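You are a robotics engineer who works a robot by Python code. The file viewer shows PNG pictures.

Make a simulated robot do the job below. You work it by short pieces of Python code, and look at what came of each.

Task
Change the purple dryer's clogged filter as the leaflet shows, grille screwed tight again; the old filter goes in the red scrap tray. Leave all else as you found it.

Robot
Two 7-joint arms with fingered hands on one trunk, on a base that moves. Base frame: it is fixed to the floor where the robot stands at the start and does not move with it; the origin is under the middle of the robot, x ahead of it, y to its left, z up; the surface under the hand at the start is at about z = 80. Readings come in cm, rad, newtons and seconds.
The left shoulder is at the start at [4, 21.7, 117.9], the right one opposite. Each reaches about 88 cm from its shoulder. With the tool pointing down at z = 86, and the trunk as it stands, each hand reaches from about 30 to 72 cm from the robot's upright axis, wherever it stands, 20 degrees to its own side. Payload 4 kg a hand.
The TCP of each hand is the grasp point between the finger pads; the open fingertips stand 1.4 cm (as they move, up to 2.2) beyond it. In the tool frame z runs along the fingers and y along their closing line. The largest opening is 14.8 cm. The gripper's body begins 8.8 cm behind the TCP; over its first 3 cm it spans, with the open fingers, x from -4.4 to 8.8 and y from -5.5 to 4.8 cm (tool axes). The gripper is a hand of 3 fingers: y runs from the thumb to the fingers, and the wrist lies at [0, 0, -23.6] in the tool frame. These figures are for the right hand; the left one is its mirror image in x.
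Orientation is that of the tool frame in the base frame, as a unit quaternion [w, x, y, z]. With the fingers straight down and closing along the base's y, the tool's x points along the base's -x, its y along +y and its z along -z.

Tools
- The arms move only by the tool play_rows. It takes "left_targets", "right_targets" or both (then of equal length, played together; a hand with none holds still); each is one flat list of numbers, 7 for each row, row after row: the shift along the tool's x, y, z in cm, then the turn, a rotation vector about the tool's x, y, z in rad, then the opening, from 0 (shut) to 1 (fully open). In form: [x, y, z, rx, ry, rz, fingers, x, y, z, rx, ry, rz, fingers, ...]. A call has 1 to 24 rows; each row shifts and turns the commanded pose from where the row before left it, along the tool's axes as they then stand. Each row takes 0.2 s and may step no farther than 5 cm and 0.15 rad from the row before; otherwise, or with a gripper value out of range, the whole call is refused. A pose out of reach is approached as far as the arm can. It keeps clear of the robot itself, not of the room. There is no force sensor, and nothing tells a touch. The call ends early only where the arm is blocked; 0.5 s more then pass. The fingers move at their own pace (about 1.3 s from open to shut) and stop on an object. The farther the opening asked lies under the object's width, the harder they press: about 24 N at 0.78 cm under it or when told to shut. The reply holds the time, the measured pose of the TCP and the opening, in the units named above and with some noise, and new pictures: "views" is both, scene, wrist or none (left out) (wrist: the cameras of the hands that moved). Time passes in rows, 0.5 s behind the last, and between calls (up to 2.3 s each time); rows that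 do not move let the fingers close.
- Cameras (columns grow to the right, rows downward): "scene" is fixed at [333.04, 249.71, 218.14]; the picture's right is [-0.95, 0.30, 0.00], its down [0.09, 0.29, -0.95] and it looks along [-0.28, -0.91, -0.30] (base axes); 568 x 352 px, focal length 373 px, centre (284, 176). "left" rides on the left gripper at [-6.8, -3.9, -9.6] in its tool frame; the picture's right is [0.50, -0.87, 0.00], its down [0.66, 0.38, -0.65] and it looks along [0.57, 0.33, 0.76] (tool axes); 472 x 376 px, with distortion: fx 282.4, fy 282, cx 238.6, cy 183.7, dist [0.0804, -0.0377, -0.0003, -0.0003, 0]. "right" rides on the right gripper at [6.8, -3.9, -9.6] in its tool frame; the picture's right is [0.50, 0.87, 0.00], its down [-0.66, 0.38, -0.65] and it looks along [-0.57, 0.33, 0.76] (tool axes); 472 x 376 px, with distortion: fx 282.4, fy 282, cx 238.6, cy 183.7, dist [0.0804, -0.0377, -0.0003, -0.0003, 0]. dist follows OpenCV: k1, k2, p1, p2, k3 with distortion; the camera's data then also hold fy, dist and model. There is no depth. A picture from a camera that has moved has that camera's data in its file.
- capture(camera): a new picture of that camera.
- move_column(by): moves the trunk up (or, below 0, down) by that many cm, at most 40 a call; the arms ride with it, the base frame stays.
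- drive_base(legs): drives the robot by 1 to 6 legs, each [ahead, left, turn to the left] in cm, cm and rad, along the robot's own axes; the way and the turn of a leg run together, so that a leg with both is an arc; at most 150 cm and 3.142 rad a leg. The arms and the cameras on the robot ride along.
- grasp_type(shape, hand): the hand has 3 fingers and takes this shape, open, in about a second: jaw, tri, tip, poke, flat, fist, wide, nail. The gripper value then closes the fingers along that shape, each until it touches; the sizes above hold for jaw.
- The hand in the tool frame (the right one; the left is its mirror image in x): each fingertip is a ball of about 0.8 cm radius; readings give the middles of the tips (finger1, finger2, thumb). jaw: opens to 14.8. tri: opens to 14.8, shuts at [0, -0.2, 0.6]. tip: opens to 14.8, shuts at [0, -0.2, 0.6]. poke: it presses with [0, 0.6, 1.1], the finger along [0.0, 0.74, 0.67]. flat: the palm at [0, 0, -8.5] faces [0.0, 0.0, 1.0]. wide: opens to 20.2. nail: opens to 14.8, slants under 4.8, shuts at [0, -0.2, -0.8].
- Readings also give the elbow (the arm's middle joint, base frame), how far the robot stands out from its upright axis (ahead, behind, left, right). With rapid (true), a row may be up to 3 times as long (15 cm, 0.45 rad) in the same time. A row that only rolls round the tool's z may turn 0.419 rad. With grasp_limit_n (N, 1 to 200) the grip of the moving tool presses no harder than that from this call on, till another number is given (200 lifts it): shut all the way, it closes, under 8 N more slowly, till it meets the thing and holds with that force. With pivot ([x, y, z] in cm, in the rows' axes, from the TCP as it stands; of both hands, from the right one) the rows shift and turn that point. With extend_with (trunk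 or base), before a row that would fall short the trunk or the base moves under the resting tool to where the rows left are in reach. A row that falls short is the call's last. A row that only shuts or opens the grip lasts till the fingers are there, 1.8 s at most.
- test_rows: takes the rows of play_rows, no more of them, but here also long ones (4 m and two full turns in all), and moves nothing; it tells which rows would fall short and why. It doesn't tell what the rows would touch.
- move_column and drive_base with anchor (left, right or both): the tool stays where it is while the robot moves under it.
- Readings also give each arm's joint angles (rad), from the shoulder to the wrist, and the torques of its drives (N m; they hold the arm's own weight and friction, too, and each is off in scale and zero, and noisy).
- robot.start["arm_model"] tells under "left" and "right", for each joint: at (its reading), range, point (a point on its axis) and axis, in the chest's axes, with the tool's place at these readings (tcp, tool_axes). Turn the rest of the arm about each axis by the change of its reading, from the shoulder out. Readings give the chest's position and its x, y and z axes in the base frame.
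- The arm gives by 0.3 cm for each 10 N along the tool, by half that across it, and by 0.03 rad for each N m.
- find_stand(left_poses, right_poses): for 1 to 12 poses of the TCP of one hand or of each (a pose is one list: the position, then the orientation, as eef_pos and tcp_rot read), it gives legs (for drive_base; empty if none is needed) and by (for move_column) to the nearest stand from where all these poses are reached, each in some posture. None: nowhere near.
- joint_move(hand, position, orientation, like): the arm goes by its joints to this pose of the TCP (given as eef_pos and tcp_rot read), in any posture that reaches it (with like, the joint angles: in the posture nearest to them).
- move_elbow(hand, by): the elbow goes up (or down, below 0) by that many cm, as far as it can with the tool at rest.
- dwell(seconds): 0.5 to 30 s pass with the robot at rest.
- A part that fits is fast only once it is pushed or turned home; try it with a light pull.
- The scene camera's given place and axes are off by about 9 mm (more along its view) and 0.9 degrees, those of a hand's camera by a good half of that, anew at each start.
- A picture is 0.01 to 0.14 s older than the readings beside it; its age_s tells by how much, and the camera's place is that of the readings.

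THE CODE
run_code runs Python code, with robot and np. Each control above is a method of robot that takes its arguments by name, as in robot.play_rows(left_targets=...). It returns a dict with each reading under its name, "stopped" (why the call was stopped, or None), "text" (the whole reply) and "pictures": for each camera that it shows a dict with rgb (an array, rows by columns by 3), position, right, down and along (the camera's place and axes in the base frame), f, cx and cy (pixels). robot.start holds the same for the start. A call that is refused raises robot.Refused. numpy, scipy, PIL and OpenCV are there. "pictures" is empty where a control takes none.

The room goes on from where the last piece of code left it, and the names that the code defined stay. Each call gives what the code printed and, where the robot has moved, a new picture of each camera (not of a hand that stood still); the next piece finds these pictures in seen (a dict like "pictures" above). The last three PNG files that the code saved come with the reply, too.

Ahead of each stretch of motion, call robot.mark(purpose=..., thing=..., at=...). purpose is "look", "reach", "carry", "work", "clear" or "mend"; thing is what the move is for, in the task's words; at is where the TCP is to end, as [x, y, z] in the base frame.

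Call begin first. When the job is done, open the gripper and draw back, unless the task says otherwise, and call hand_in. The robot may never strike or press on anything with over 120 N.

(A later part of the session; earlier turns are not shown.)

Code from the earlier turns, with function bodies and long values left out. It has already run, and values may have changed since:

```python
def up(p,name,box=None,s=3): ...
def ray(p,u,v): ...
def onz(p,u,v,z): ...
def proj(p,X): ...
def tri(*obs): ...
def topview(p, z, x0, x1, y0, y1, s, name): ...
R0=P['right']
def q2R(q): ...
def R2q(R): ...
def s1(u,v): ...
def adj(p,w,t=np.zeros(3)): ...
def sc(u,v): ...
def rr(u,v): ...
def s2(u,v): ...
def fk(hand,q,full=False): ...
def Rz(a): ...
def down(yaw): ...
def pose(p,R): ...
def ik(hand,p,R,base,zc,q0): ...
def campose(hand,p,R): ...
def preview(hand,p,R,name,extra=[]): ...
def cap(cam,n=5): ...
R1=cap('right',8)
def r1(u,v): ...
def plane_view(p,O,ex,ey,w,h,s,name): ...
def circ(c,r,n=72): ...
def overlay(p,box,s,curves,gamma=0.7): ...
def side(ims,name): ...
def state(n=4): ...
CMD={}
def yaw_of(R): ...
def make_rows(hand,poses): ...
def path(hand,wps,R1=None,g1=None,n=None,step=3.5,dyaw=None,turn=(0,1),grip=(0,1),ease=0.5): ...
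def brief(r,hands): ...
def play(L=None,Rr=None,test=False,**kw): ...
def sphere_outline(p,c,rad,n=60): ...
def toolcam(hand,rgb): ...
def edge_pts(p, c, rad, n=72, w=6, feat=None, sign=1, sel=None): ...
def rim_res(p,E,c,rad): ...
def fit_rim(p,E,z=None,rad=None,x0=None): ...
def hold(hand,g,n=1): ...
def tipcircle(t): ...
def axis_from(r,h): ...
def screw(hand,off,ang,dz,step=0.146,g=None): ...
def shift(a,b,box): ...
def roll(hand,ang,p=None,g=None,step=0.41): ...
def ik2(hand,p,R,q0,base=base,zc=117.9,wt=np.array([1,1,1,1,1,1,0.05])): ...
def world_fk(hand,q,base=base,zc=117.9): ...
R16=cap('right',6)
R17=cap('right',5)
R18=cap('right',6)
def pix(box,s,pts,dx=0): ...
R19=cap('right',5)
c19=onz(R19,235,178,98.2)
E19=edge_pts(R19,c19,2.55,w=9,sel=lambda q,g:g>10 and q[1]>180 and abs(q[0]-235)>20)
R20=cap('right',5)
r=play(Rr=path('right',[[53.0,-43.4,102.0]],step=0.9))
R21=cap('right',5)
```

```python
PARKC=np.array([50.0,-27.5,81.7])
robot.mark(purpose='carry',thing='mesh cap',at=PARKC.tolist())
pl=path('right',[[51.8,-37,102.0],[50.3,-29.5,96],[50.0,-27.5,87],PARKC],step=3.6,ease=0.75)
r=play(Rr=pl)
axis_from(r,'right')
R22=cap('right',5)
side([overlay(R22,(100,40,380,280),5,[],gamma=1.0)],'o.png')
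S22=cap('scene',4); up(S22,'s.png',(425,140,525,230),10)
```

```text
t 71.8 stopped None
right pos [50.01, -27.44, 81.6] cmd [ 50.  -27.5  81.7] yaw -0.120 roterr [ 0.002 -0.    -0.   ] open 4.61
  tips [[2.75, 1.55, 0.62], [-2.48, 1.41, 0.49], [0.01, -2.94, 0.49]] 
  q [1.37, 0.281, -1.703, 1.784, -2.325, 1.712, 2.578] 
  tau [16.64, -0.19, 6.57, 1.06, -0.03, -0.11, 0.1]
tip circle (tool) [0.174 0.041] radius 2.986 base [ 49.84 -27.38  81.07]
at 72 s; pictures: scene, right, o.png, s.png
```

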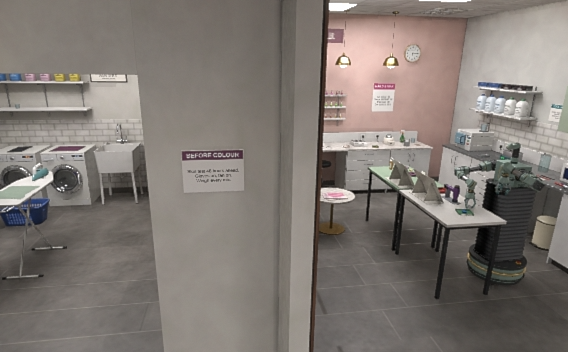

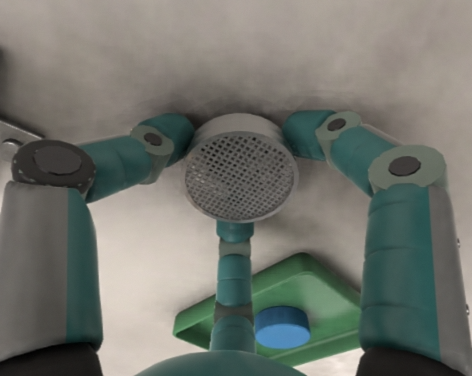

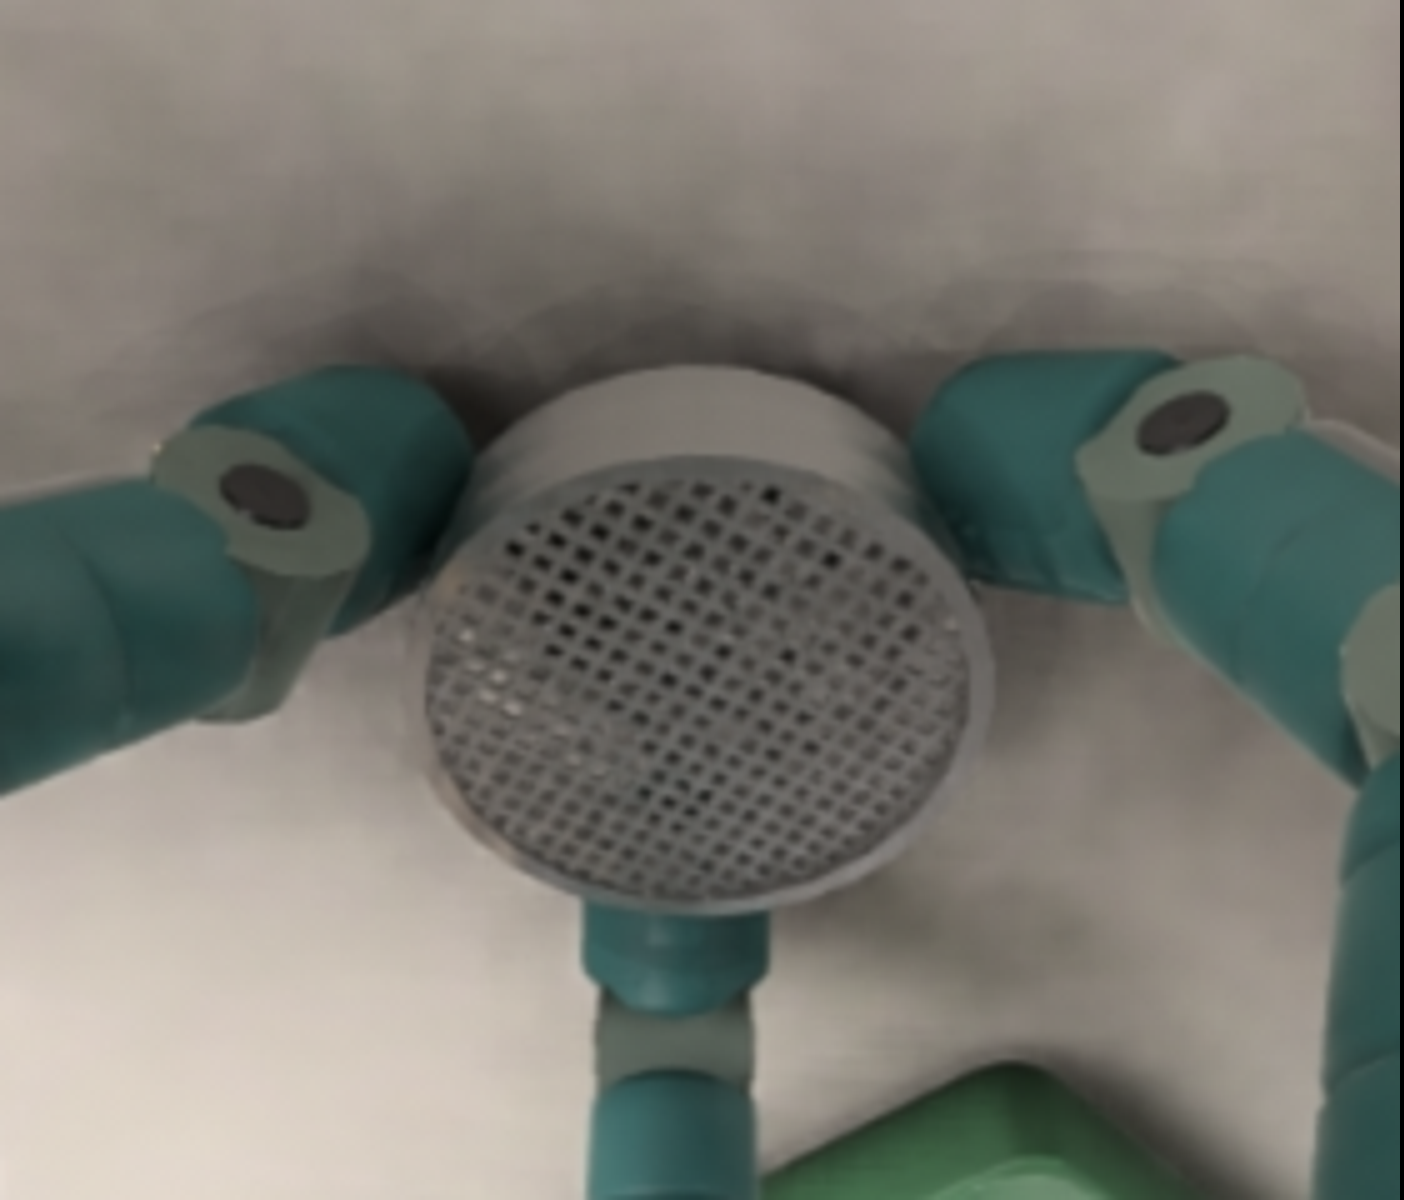

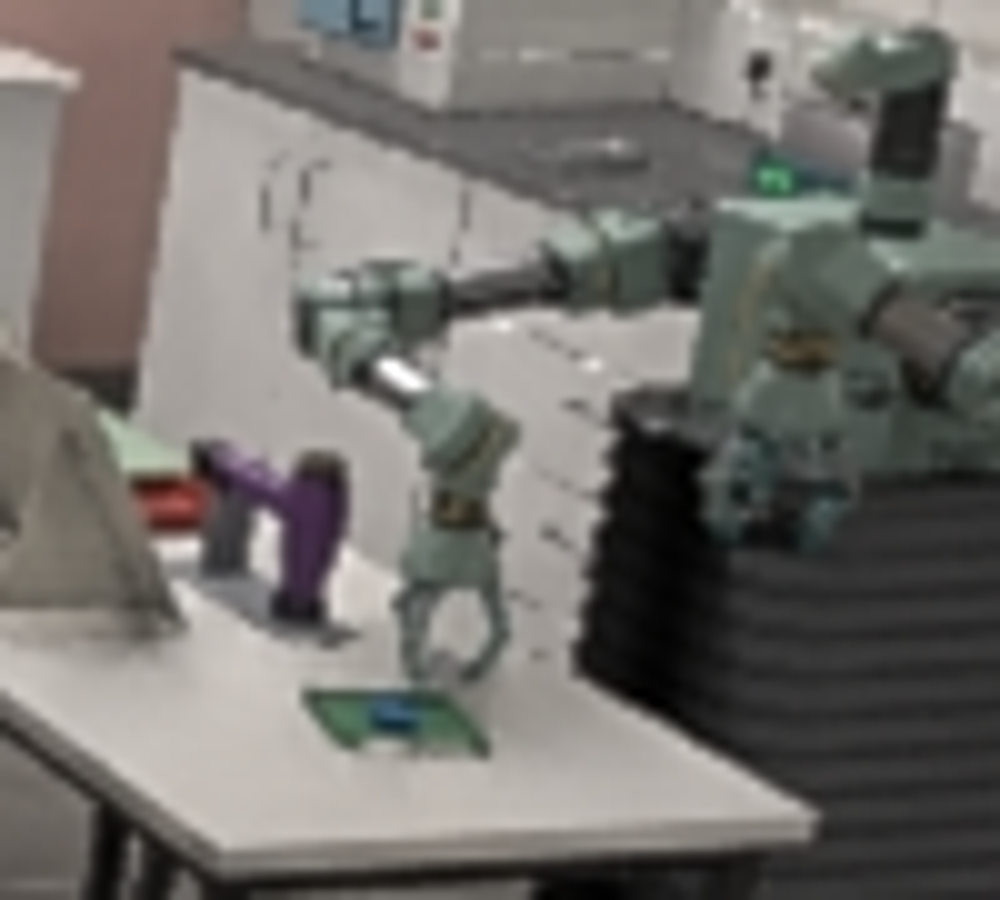

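```python
PARKC=np.array([50.0,-27.5,81.52])
robot.mark(purpose='carry',thing='mesh cap',at=PARKC.tolist())
Rd=CMD['right']['R']
r=play(Rr=[(PARKC,Rd,0.0),(PARKC,Rd,0.0),(PARKC,Rd,0.44)])
R23=cap('right',5)
side([overlay(R22,(150,80,330,250),4,[],gamma=1.0),overlay(R23,(150,80,330,250),4,[],gamma=1.0)],'o.png')
print('cap shift',shift(R22,R23,(195,135,285,215)),'filter shift',shift(R22,R23,(256,295,330,355)))
```

```text
t 73.8 stopped None
right pos [50.2, -27.49, 81.55] cmd [ 50.   -27.5   81.52] yaw -0.120 roterr [ 0.002 -0.    -0.   ] open 6.73
  tips [[3.63, 2.11, 0.55], [-3.58, 2.13, 0.58], [0.01, -4.0, 0.53]] 
  q [1.368, 0.283, -1.703, 1.784, -2.328, 1.71, 2.58] 
  tau [16.71, -0.06, 6.09, 0.94, 0.02, -0.03, 0.18]
cap shift (array([-0.13, -2.34], dtype=float32), 0.422) filter shift (array([-0.16,  1.56], dtype=float32), 0.995)
at 74 s; pictures: scene, right, o.png
```

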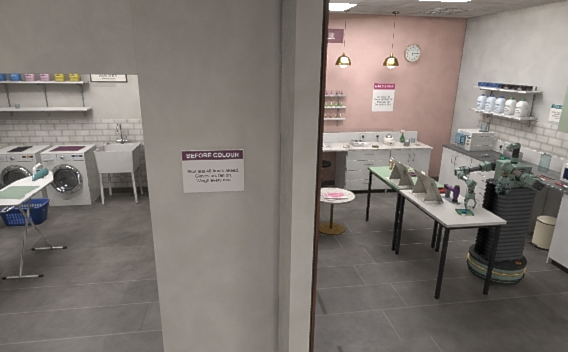

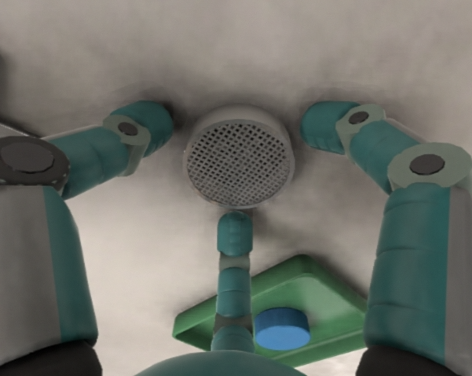

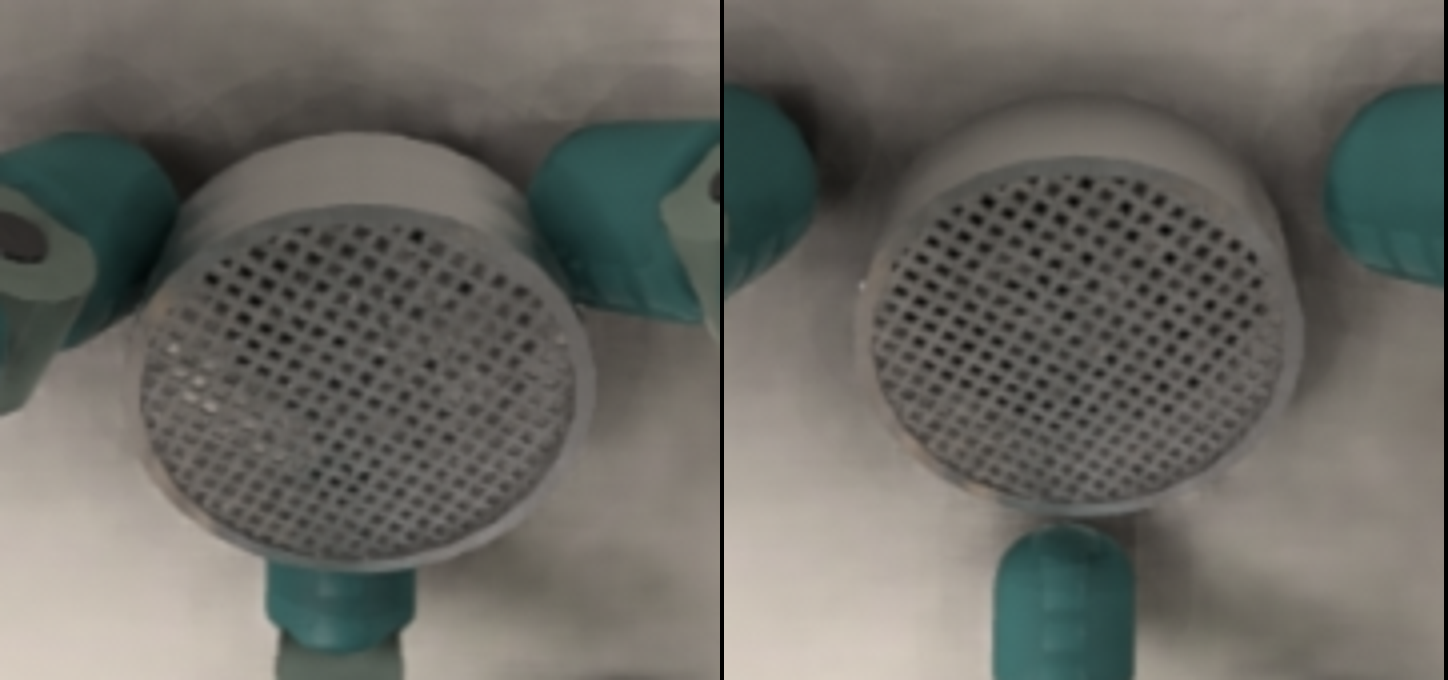

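```python
def rcam(p,hand='right',tool=False):
    # camera with the mount correction; place from the commanded pose
    q=dict(p); C=CMD[hand]
    q['position']=np.array(p['position'])+C['R']@DCAM[hand]; return q
def tcam(p,d=np.zeros(3),hand='right'):
    q=toolcam(hand,p['rgb']); q['position']=np.array([6.8 if hand=='right' else -6.8,-3.9,-9.6])+d; return q
def rim_tool(p,uv,rad,z0,d=np.zeros(3),w=6,thr=6,sel=None,feat=None,sign=1,hand='right'):
    T=tcam(p,d,hand); c=onz(T,*uv,z0); E=edge_pts(T,c,rad,w=w,feat=feat,sign=sign,sel=lambda q,g:g>thr and (sel is None or sel(q)))
    return fit_rim(T,E,rad=rad,x0=c),E
T=tcam(R20); 
Ea=pix((100,50),5,[(700,404),(700,860),(407,640),(994,630),(490,795),(905,792),(505,462),(895,458)])
Eb=pix((150,80),4,[(1080,157),(1080,516),(858,335),(1304,332),(922,465),(1236,463),(932,205),(1228,203)],724)
Ec=pix((150,80),4,[(358,204),(358,570),(125,390),(596,385),(192,518),(523,517),(205,250),(512,248)])
for rad in (2.5,2.55): print(rad,'held on dryer',fit_rim(T,Ea,rad=rad,x0=[0,0,0]),'held over table',fit_rim(T,Ec,rad=rad,x0=[0,0,0]),'on table',fit_rim(T,Eb,rad=rad,x0=[0,0,0]))
robot.mark(purpose='reach',thing='old filter',at=[52.88,-43.37,102.5])
pl=path('right',[[50.0,-27.5,87],[50.3,-29.5,97],[51.8,-37,102.8],[52.88,-43.37,102.5]],g1=0.44,step=4.2,ease=0.6)
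r=play(Rr=pl)
R24=cap('right',5)
side([overlay(R24,(140,20,340,200),7,[])],'o.png')
```

```text
2.5 held on dryer (array([ 0.011,  0.031, -0.444]), 0.02, 8) held over table (array([ 0.01 ,  0.03 , -0.478]), 0.017, 8) on table (array([-0.022,  0.012,  0.441]), 0.016, 8)
2.55 held on dryer (array([-0.124,  0.11 , -0.261]), 0.02, 8) held over table (array([-0.126,  0.109, -0.295]), 0.017, 8) on table (array([-0.159,  0.09 ,  0.642]), 0.017, 8)
t 76.5 stopped None
right pos [52.73, -43.46, 102.54] cmd [ 52.88 -43.37 102.5 ] yaw -0.118 roterr [-0.002  0.002  0.002] open 6.65
  tips [[3.5, 2.1, 0.57], [-3.55, 2.03, 0.55], [0.01, -4.1, 0.56]] 
  q [1.799, 0.648, -1.614, 1.815, -2.025, 1.979, 2.086] 
  tau [16.53, -1.47, 5.67, -0.94, -0.06, -0.06, 0.05]
at 76 s; pictures: scene, right, o.png
```

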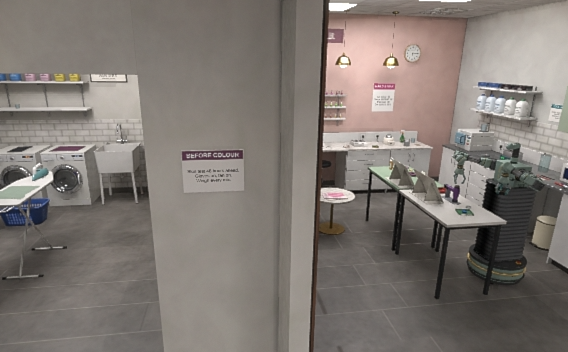

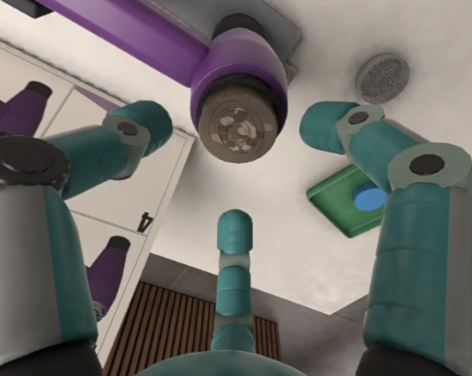

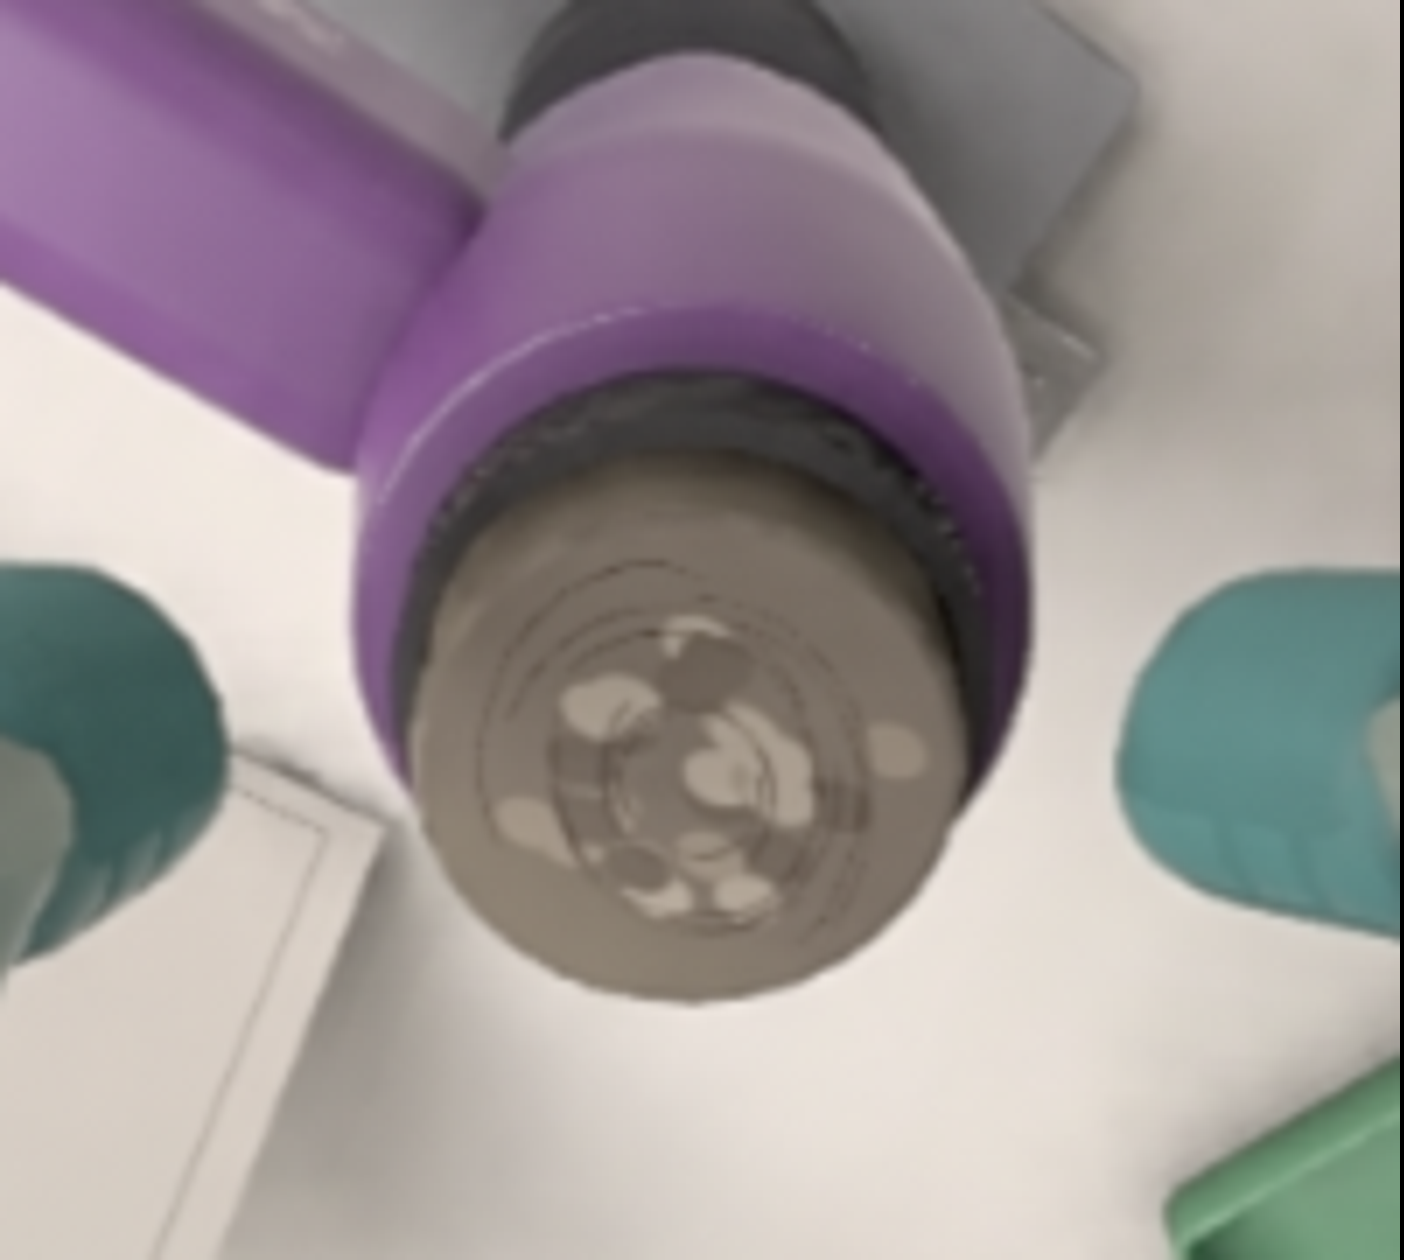

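```python
robot.mark(purpose='reach',thing='old filter',at=[52.88,-43.37,98.65])
r=play(Rr=path('right',[[52.88,-43.37,98.65]],g1=0.42,step=1.5))
R25=cap('right',6)
side([overlay(R25,(140,60,340,240),7,[])],'o.png')
```

```text
t 77.8 stopped None
right pos [52.87, -43.42, 98.64] cmd [ 52.88 -43.37  98.65] yaw -0.118 roterr [-0.004  0.002  0.002] open 6.23
  tips [[3.42, 1.82, 0.59], [-3.39, 1.92, 0.58], [0.06, -3.91, 0.57]] 
  q [1.719, 0.654, -1.627, 1.838, -2.07, 1.916, 2.131] 
  tau [15.83, -0.36, 6.54, -0.9, -0.04, -0.17, 0.08]
at 78 s; pictures: scene, right, o.png
```

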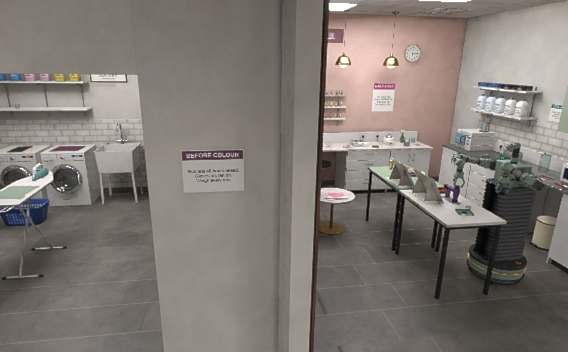

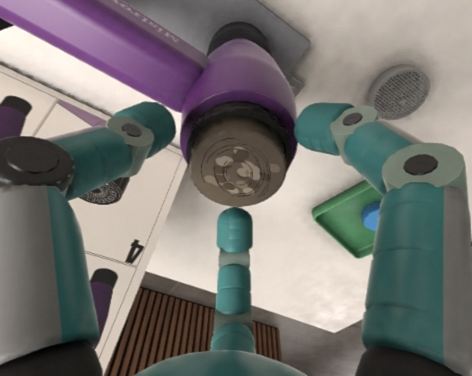

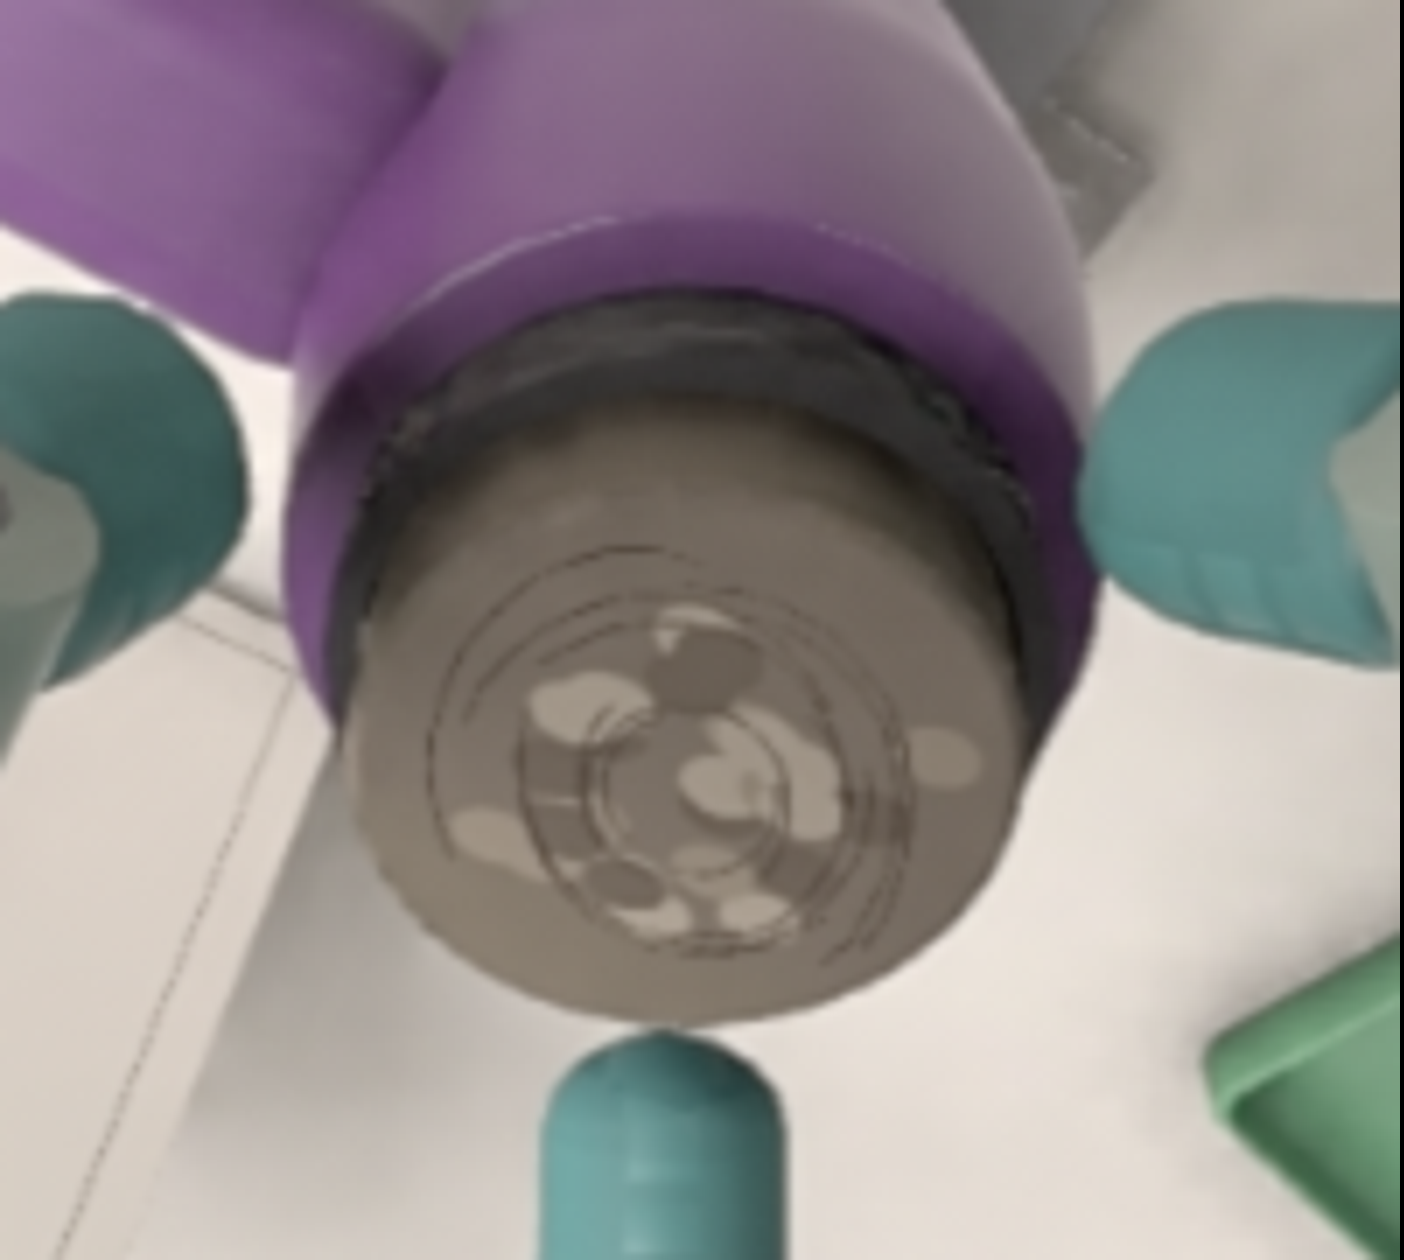

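```python
T=tcam(R25)
Eo=pix((140,60),7,[(685,490),(685,1027),(345,750),(1029,745),(450,945),(925,945),(460,555),(915,560)])
Eo24=pix((140,20),7,[(690,520),(690,1002),(411,765),(968,760),(495,935),(885,935)])
for rad in(2.15,2.2,2.25,2.3): print(rad,fit_rim(T,Eo,rad=rad,x0=[0,0,0]),fit_rim(T,Eo24,rad=rad,x0=[0,0,4]))
cv=[circ([0,0,.3],2.2),circ([0,0,1.6],2.2),circ([0,0,1.6],2.5),circ([0,0,2.4],2.5)]
side([overlay(T,(140,60,340,240),7,cv)],'o.png')
```

```text
2.15 (array([-0.034, -0.03 ,  0.265]), 0.012, 8) (array([-0.154,  0.048,  3.993]), 0.016, 6)
2.2 (array([-0.193,  0.06 ,  0.495]), 0.012, 8) (array([-0.316,  0.14 ,  4.309]), 0.017, 6)
2.25 (array([-0.352,  0.15 ,  0.724]), 0.012, 8) (array([-0.477,  0.232,  4.624]), 0.017, 6)
2.3 (array([-0.511,  0.24 ,  0.954]), 0.012, 8) (array([-0.639,  0.324,  4.94 ]), 0.017, 6)
at 78 s; pictures: o.png
```

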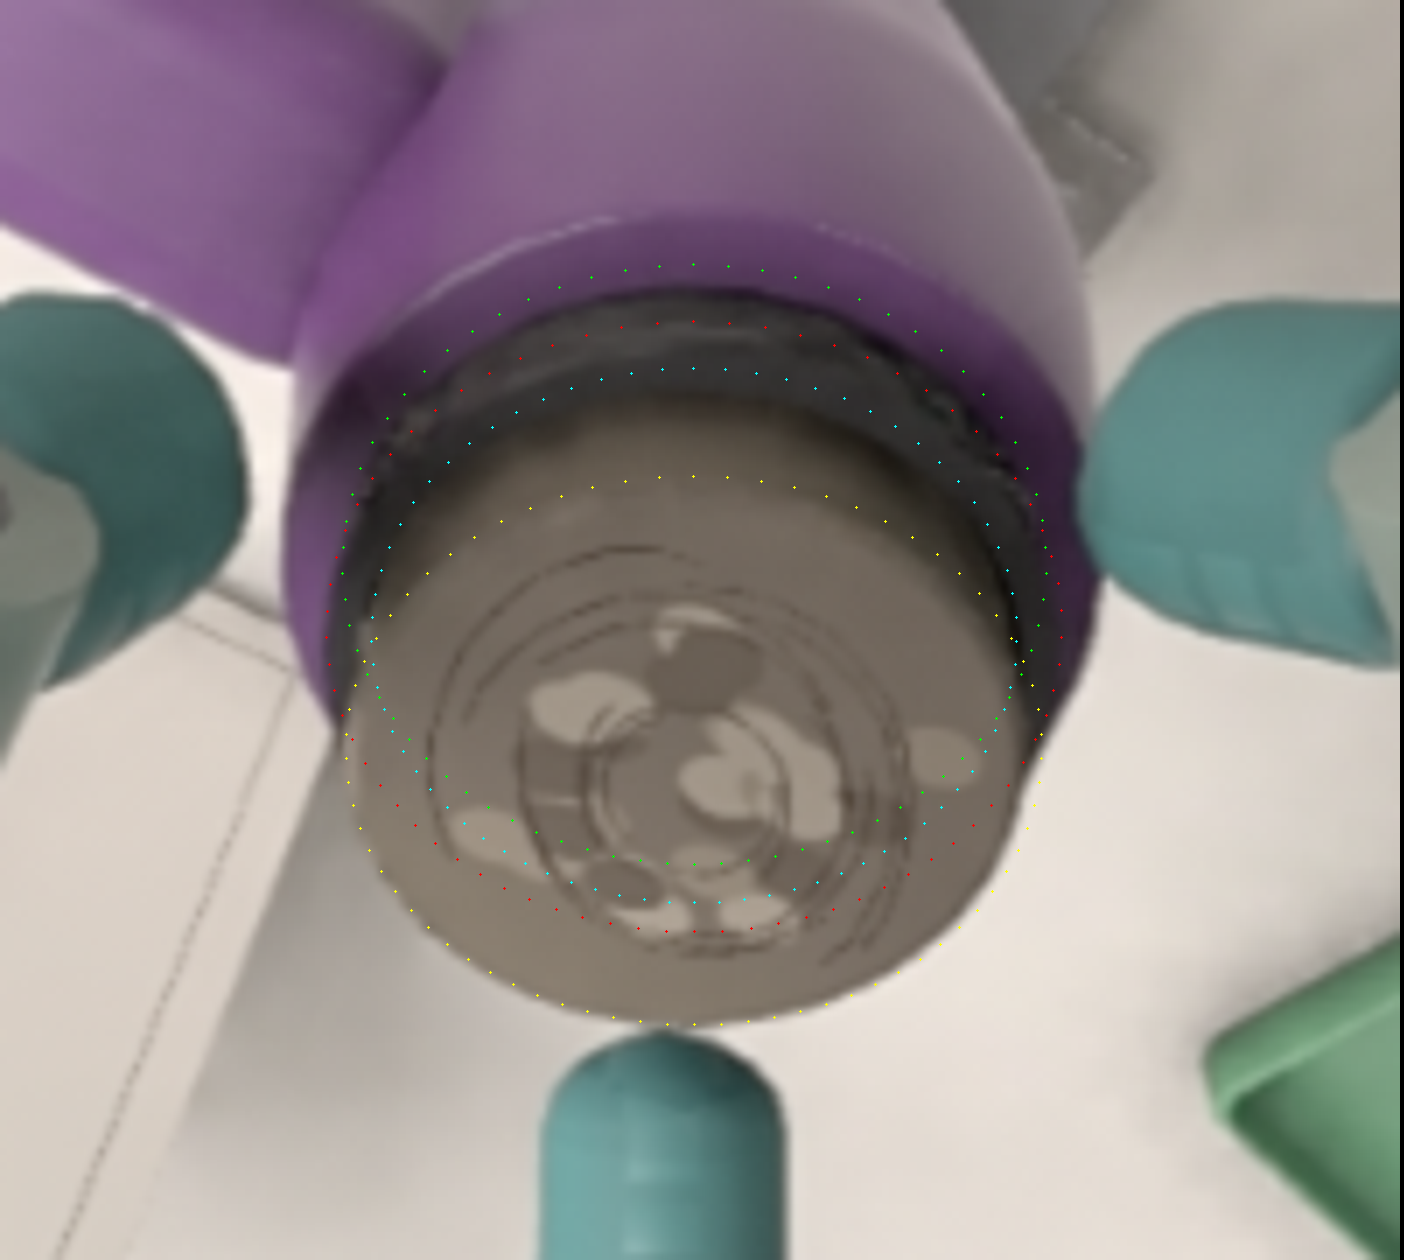

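```python
robot.mark(purpose='reach',thing='old filter',at=[52.88,-43.37,98.5])
pO=np.array([52.88,-43.37,98.5])
r=play(Rr=[(pO,Rd,0.42),(pO,Rd,0.0)],grasp_limit_n=6)
axis_from(r,'right')
R26=cap('right',5)
robot.mark(purpose='carry',thing='old filter',at=[52.88,-43.37,102.0])
r=play(Rr=path('right',[[52.88,-43.37,102.0]],step=0.9))
axis_from(r,'right')
R27=cap('right',5)
side([overlay(R26,(140,40,340,240),4,[]),overlay(R27,(140,40,340,240),4,[])],'o.png')
```

```text
t 79.5 stopped None
right pos [52.87, -43.38, 98.68] cmd [ 52.88 -43.37  98.5 ] yaw -0.118 roterr [-0.002  0.     0.002] open 4.13
  tips [[2.46, 1.41, 0.51], [-2.35, 1.24, 0.53], [-0.06, -2.58, 0.44]] 
  q [1.719, 0.654, -1.625, 1.838, -2.07, 1.916, 2.131] 
  tau [14.59, -0.52, 4.87, -0.55, 0.15, 0.12, 0.06]
tip circle (tool) [0.098 0.111] radius 2.696 base [ 52.79 -43.26  98.19]
t 81.0 stopped None
right pos [52.97, -43.35, 101.96] cmd [ 52.88 -43.37 102.  ] yaw -0.118 roterr [-0.004  0.002  0.002] open 4.12
  tips [[2.35, 1.27, 0.5], [-2.3, 1.23, 0.54], [-0.03, -2.67, 0.48]] 
  q [1.787, 0.646, -1.614, 1.815, -2.033, 1.974, 2.089] 
  tau [16.59, -1.45, 6.52, -1.35, 0.06, 0.07, 0.03]
tip circle (tool) [ 0.036 -0.021] radius 2.65 base [ 52.93 -43.37 101.45]
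at 81 s; pictures: scene, right, o.png
```

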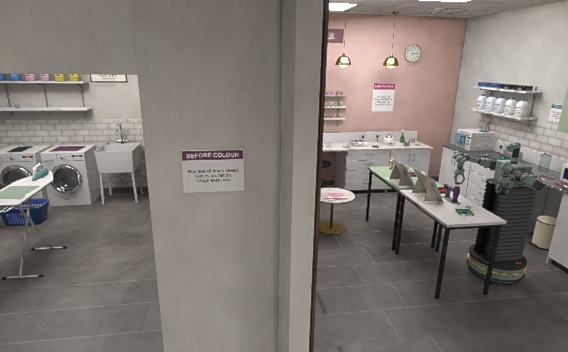

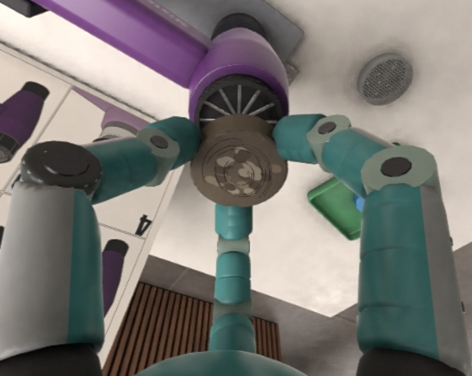

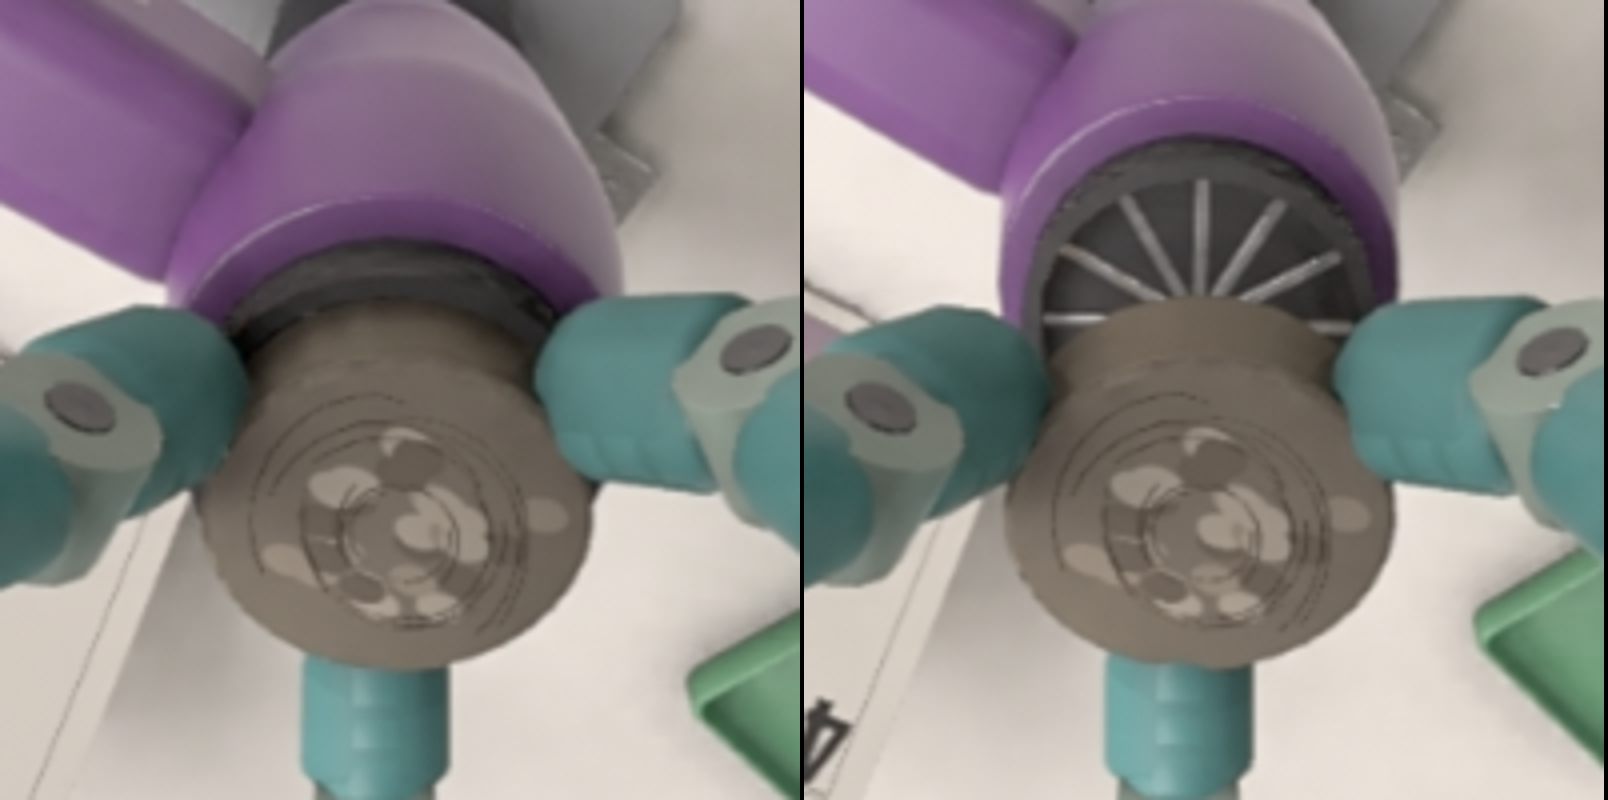

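```python
OLD=dict(p=pO.copy(),pic=R25,p_pic=np.array([52.88,-43.37,98.65]))
robot.mark(purpose='carry',thing='old filter',at=[44.75,-75.5,82.0])
pl=path('right',[[47.5,-60,101.5],[45.0,-73.5,96],[44.75,-75.5,86.5]],step=4.4,ease=0.6)
r=play(Rr=pl)
R28=cap('right',4)
cv=[np.array([[49.2,-83.3,83],[52.3,-70.5,83],[40.3,-67.7,83]]),circ([44.75,-75.5,80.3],2.2)]
side([overlay(R28,(0,0,472,376),3,cv,gamma=0.9)],'o.png')
print(tri((R1,605/3-.5,262/3-.5),(R16,605/3-.5,262/3-.5)))
```

```text
t 85.2 stopped None
right pos [44.71, -75.49, 86.51] cmd [ 44.75 -75.5   86.5 ] yaw -0.122 roterr [ 0.     0.002 -0.002] open 4.13
  tips [[2.48, 1.34, 0.52], [-2.3, 1.23, 0.54], [-0.03, -2.67, 0.48]] 
  q [1.55, 1.281, -1.794, 1.62, -2.061, 1.583, 1.443] 
  tau [11.21, 0.04, 6.56, -0.1, -0.05, -0.04, 0.09]
(array([116.46807029, -65.04177888, -68.54249291]), [0.0397577609279906, 0.039757760927995045])
at 85 s; pictures: scene, right, o.png
```

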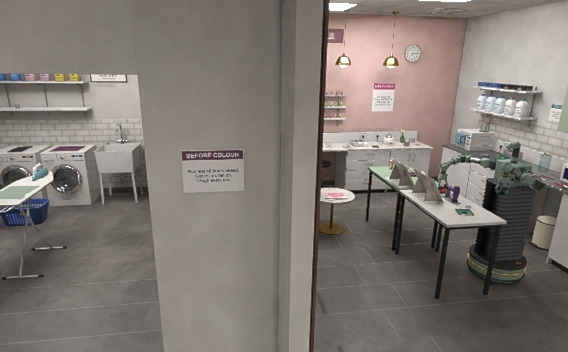

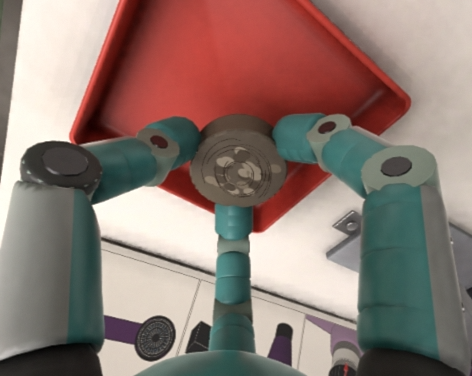

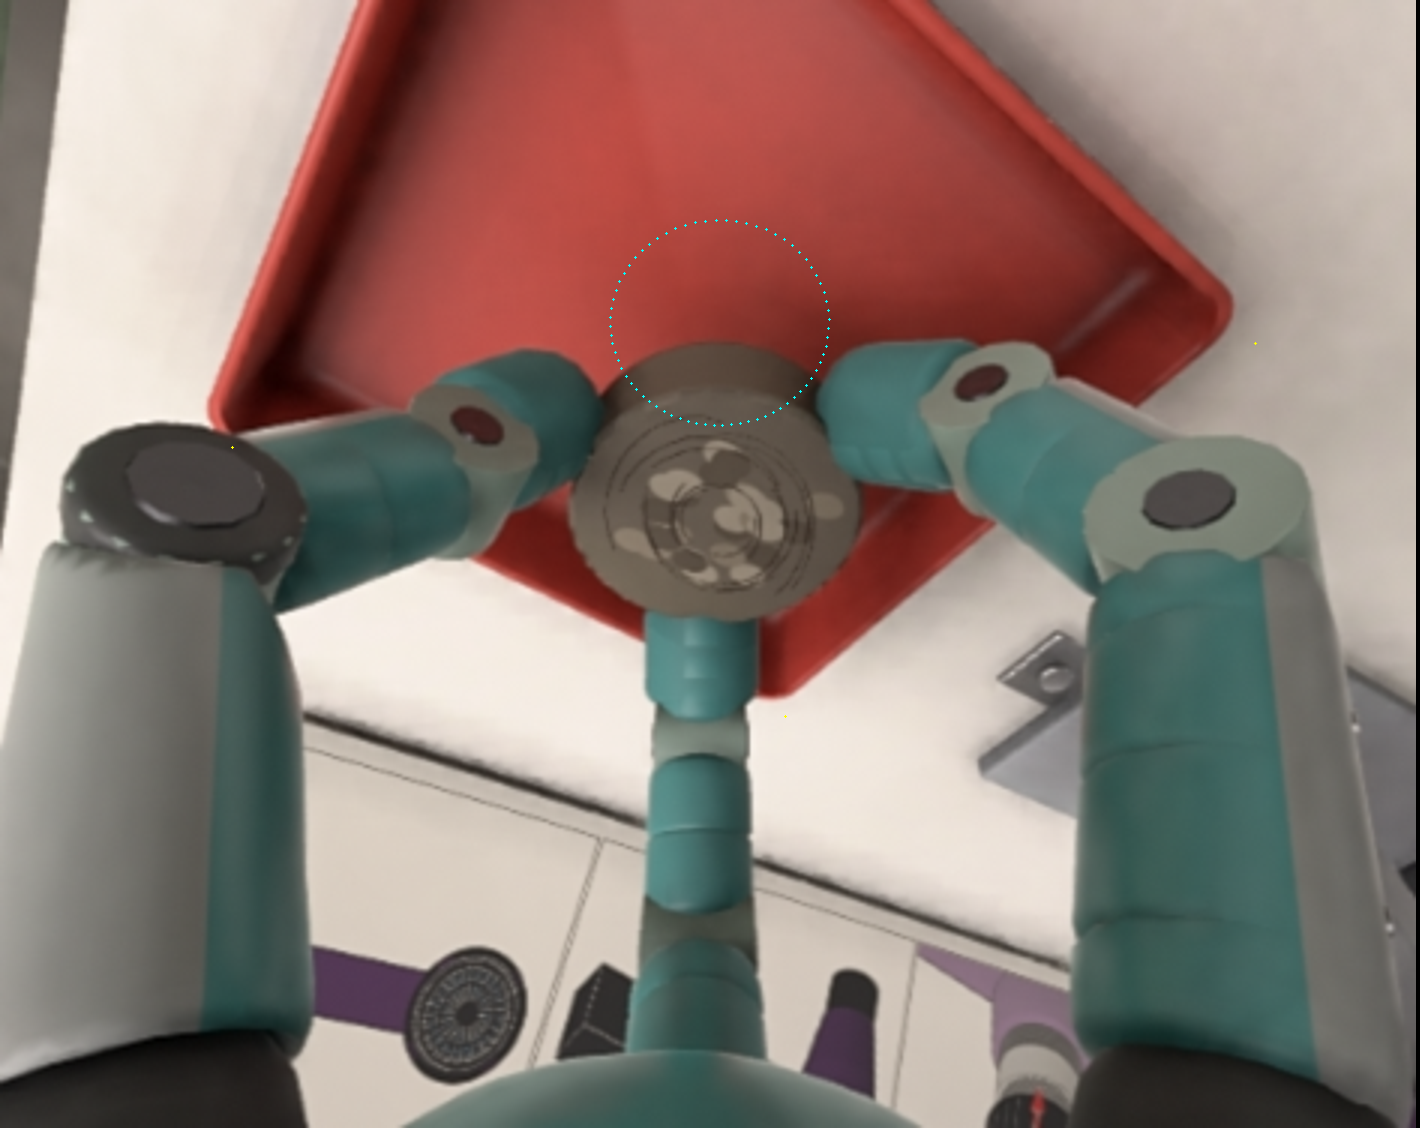

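```python
robot.mark(purpose='carry',thing='old filter',at=[44.6,-75.5,81.8])
pl=path('right',[[44.6,-75.5,81.8]],step=1.8,ease=0.8)
pl+=[(pl[-1][0],Rd,0.0),(pl[-1][0],Rd,0.42)]
r=play(Rr=pl)
R29=cap('right',4)
side([overlay(R28,(140,60,340,240),4,[]),overlay(R29,(140,60,340,240),4,[])],'o.png')
# new filter's place from the earlier views
def blue(img): return img[...,2]-img[...,0]
for nm,p_ in(('R17',R17),('R18',R18),('R23',R23),('R24',R24),('R0',R0)):
    print(nm,proj(p_,[[65.1,-17.25,81.5]]).round(1))
Fn=np.array([65.1,-17.25,81.5]); cv=[circ(Fn,2.2),circ(Fn-[0,0,1.25],2.2)]
side([overlay(R17,(325,140,380,190),9,cv),overlay(R18,(345,170,400,220),9,cv),overlay(R23,(245,295,320,360),7,cv)],'o2.png')
```

```text
t 87.8 stopped None
right pos [44.49, -75.4, 81.95] cmd [ 44.6 -75.5  81.8] yaw -0.118 roterr [0.    0.    0.002] open 6.84
  tips [[3.72, 2.25, 0.57], [-3.89, 2.25, 0.52], [0.04, -4.01, 0.58]] 
  q [1.454, 1.25, -1.827, 1.574, -2.019, 1.422, 1.501] 
  tau [9.99, 1.35, 4.68, -0.5, 0.14, -0.05, 0.08]
R17 [[351.6 164.5]]
R18 [[369.5 197.9]]
R23 [[280.8 339.8]]
R24 [[369.1 198.7]]
R0 [[283.6 196. ]]
at 88 s; pictures: scene, right, o.png, o2.png
```

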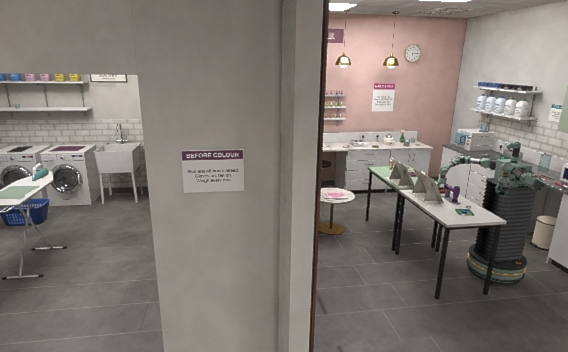

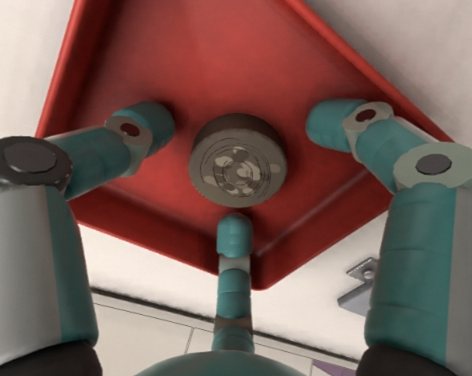

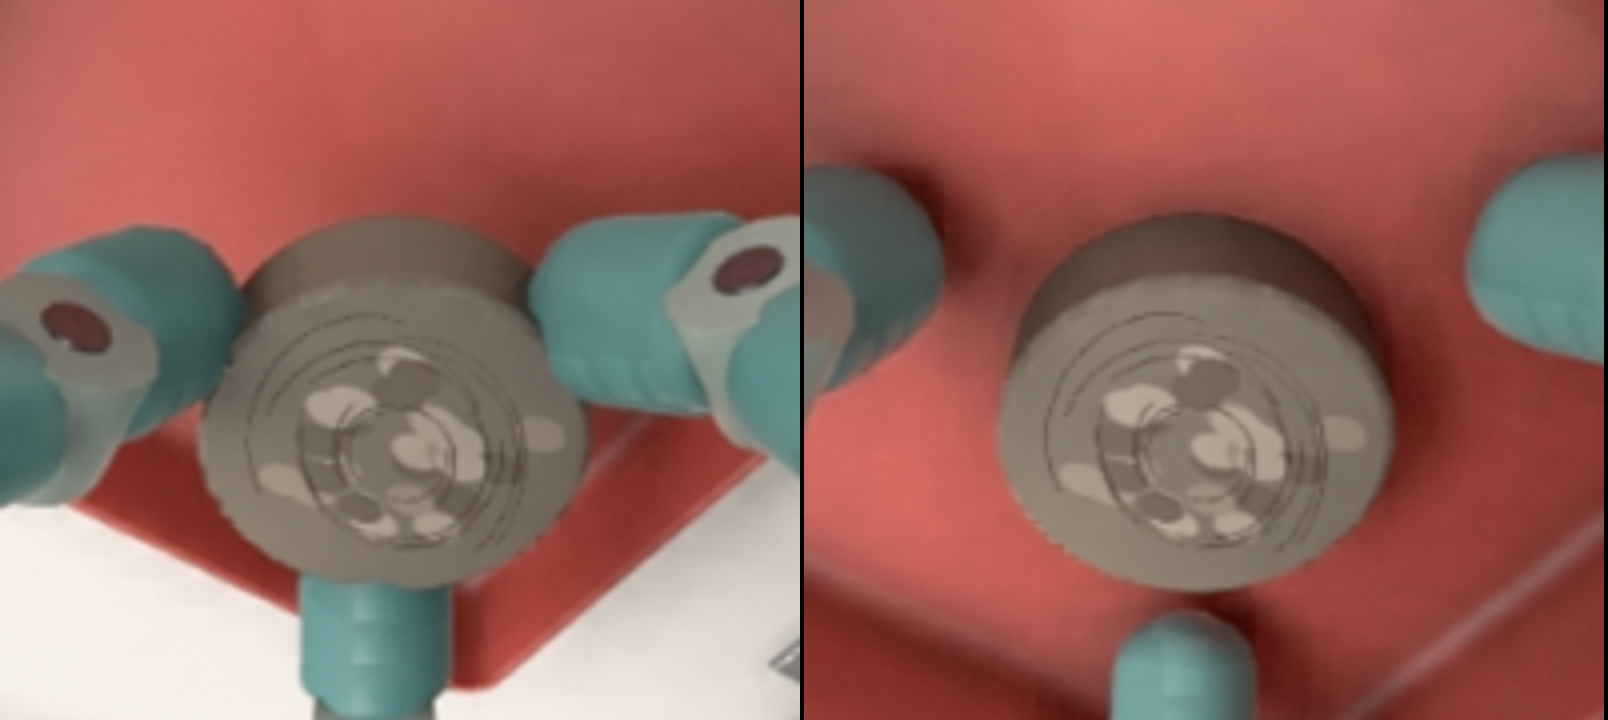

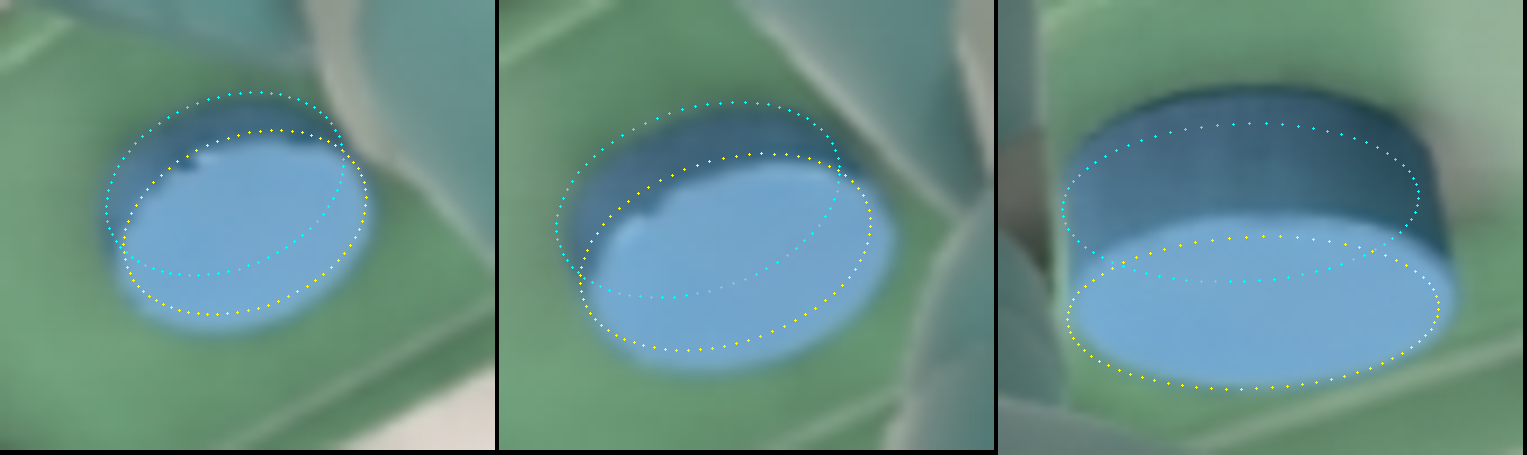

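```python
robot.mark(purpose='reach',thing='new filter',at=[64.95,-17.15,85.8])
pl=path('right',[[44.6,-75.3,88],[45.0,-72,98],[47.5,-60,103.5],[53,-43,104.5],[61,-26,99],[64.7,-17.8,91],[64.95,-17.15,85.8]],g1=0.44,step=4.8,ease=0.45)
t=play(Rr=pl,test=True)
if 'every row is in reach' in t['text']:
    r=play(Rr=pl)
    R30=cap('right',5)
    side([overlay(R30,(140,30,340,230),6,[])],'o.png')
```

```text
23 every row is in reach
right fingertips at the last pose, as now bent (base frame): [[61.4, -14.5, 85.2], [69.0, -15.4, 85.2], [64.4, -21.1, 85.2]]
t 93.8 stopped None
right pos [64.8, -17.07, 85.69] cmd [ 64.95 -17.15  85.8 ] yaw -0.120 roterr [-0.004  0.002 -0.   ] open 6.51
  tips [[3.57, 1.98, 0.62], [-3.53, 1.94, 0.62], [0.03, -4.07, 0.65]] 
  q [1.457, -0.225, -1.684, 0.745, -2.112, 1.717, 2.023] 
  tau [19.37, -0.76, 4.28, -0.03, 0.02, -0.06, 0.12]
at 94 s; pictures: scene, right, o.png
```

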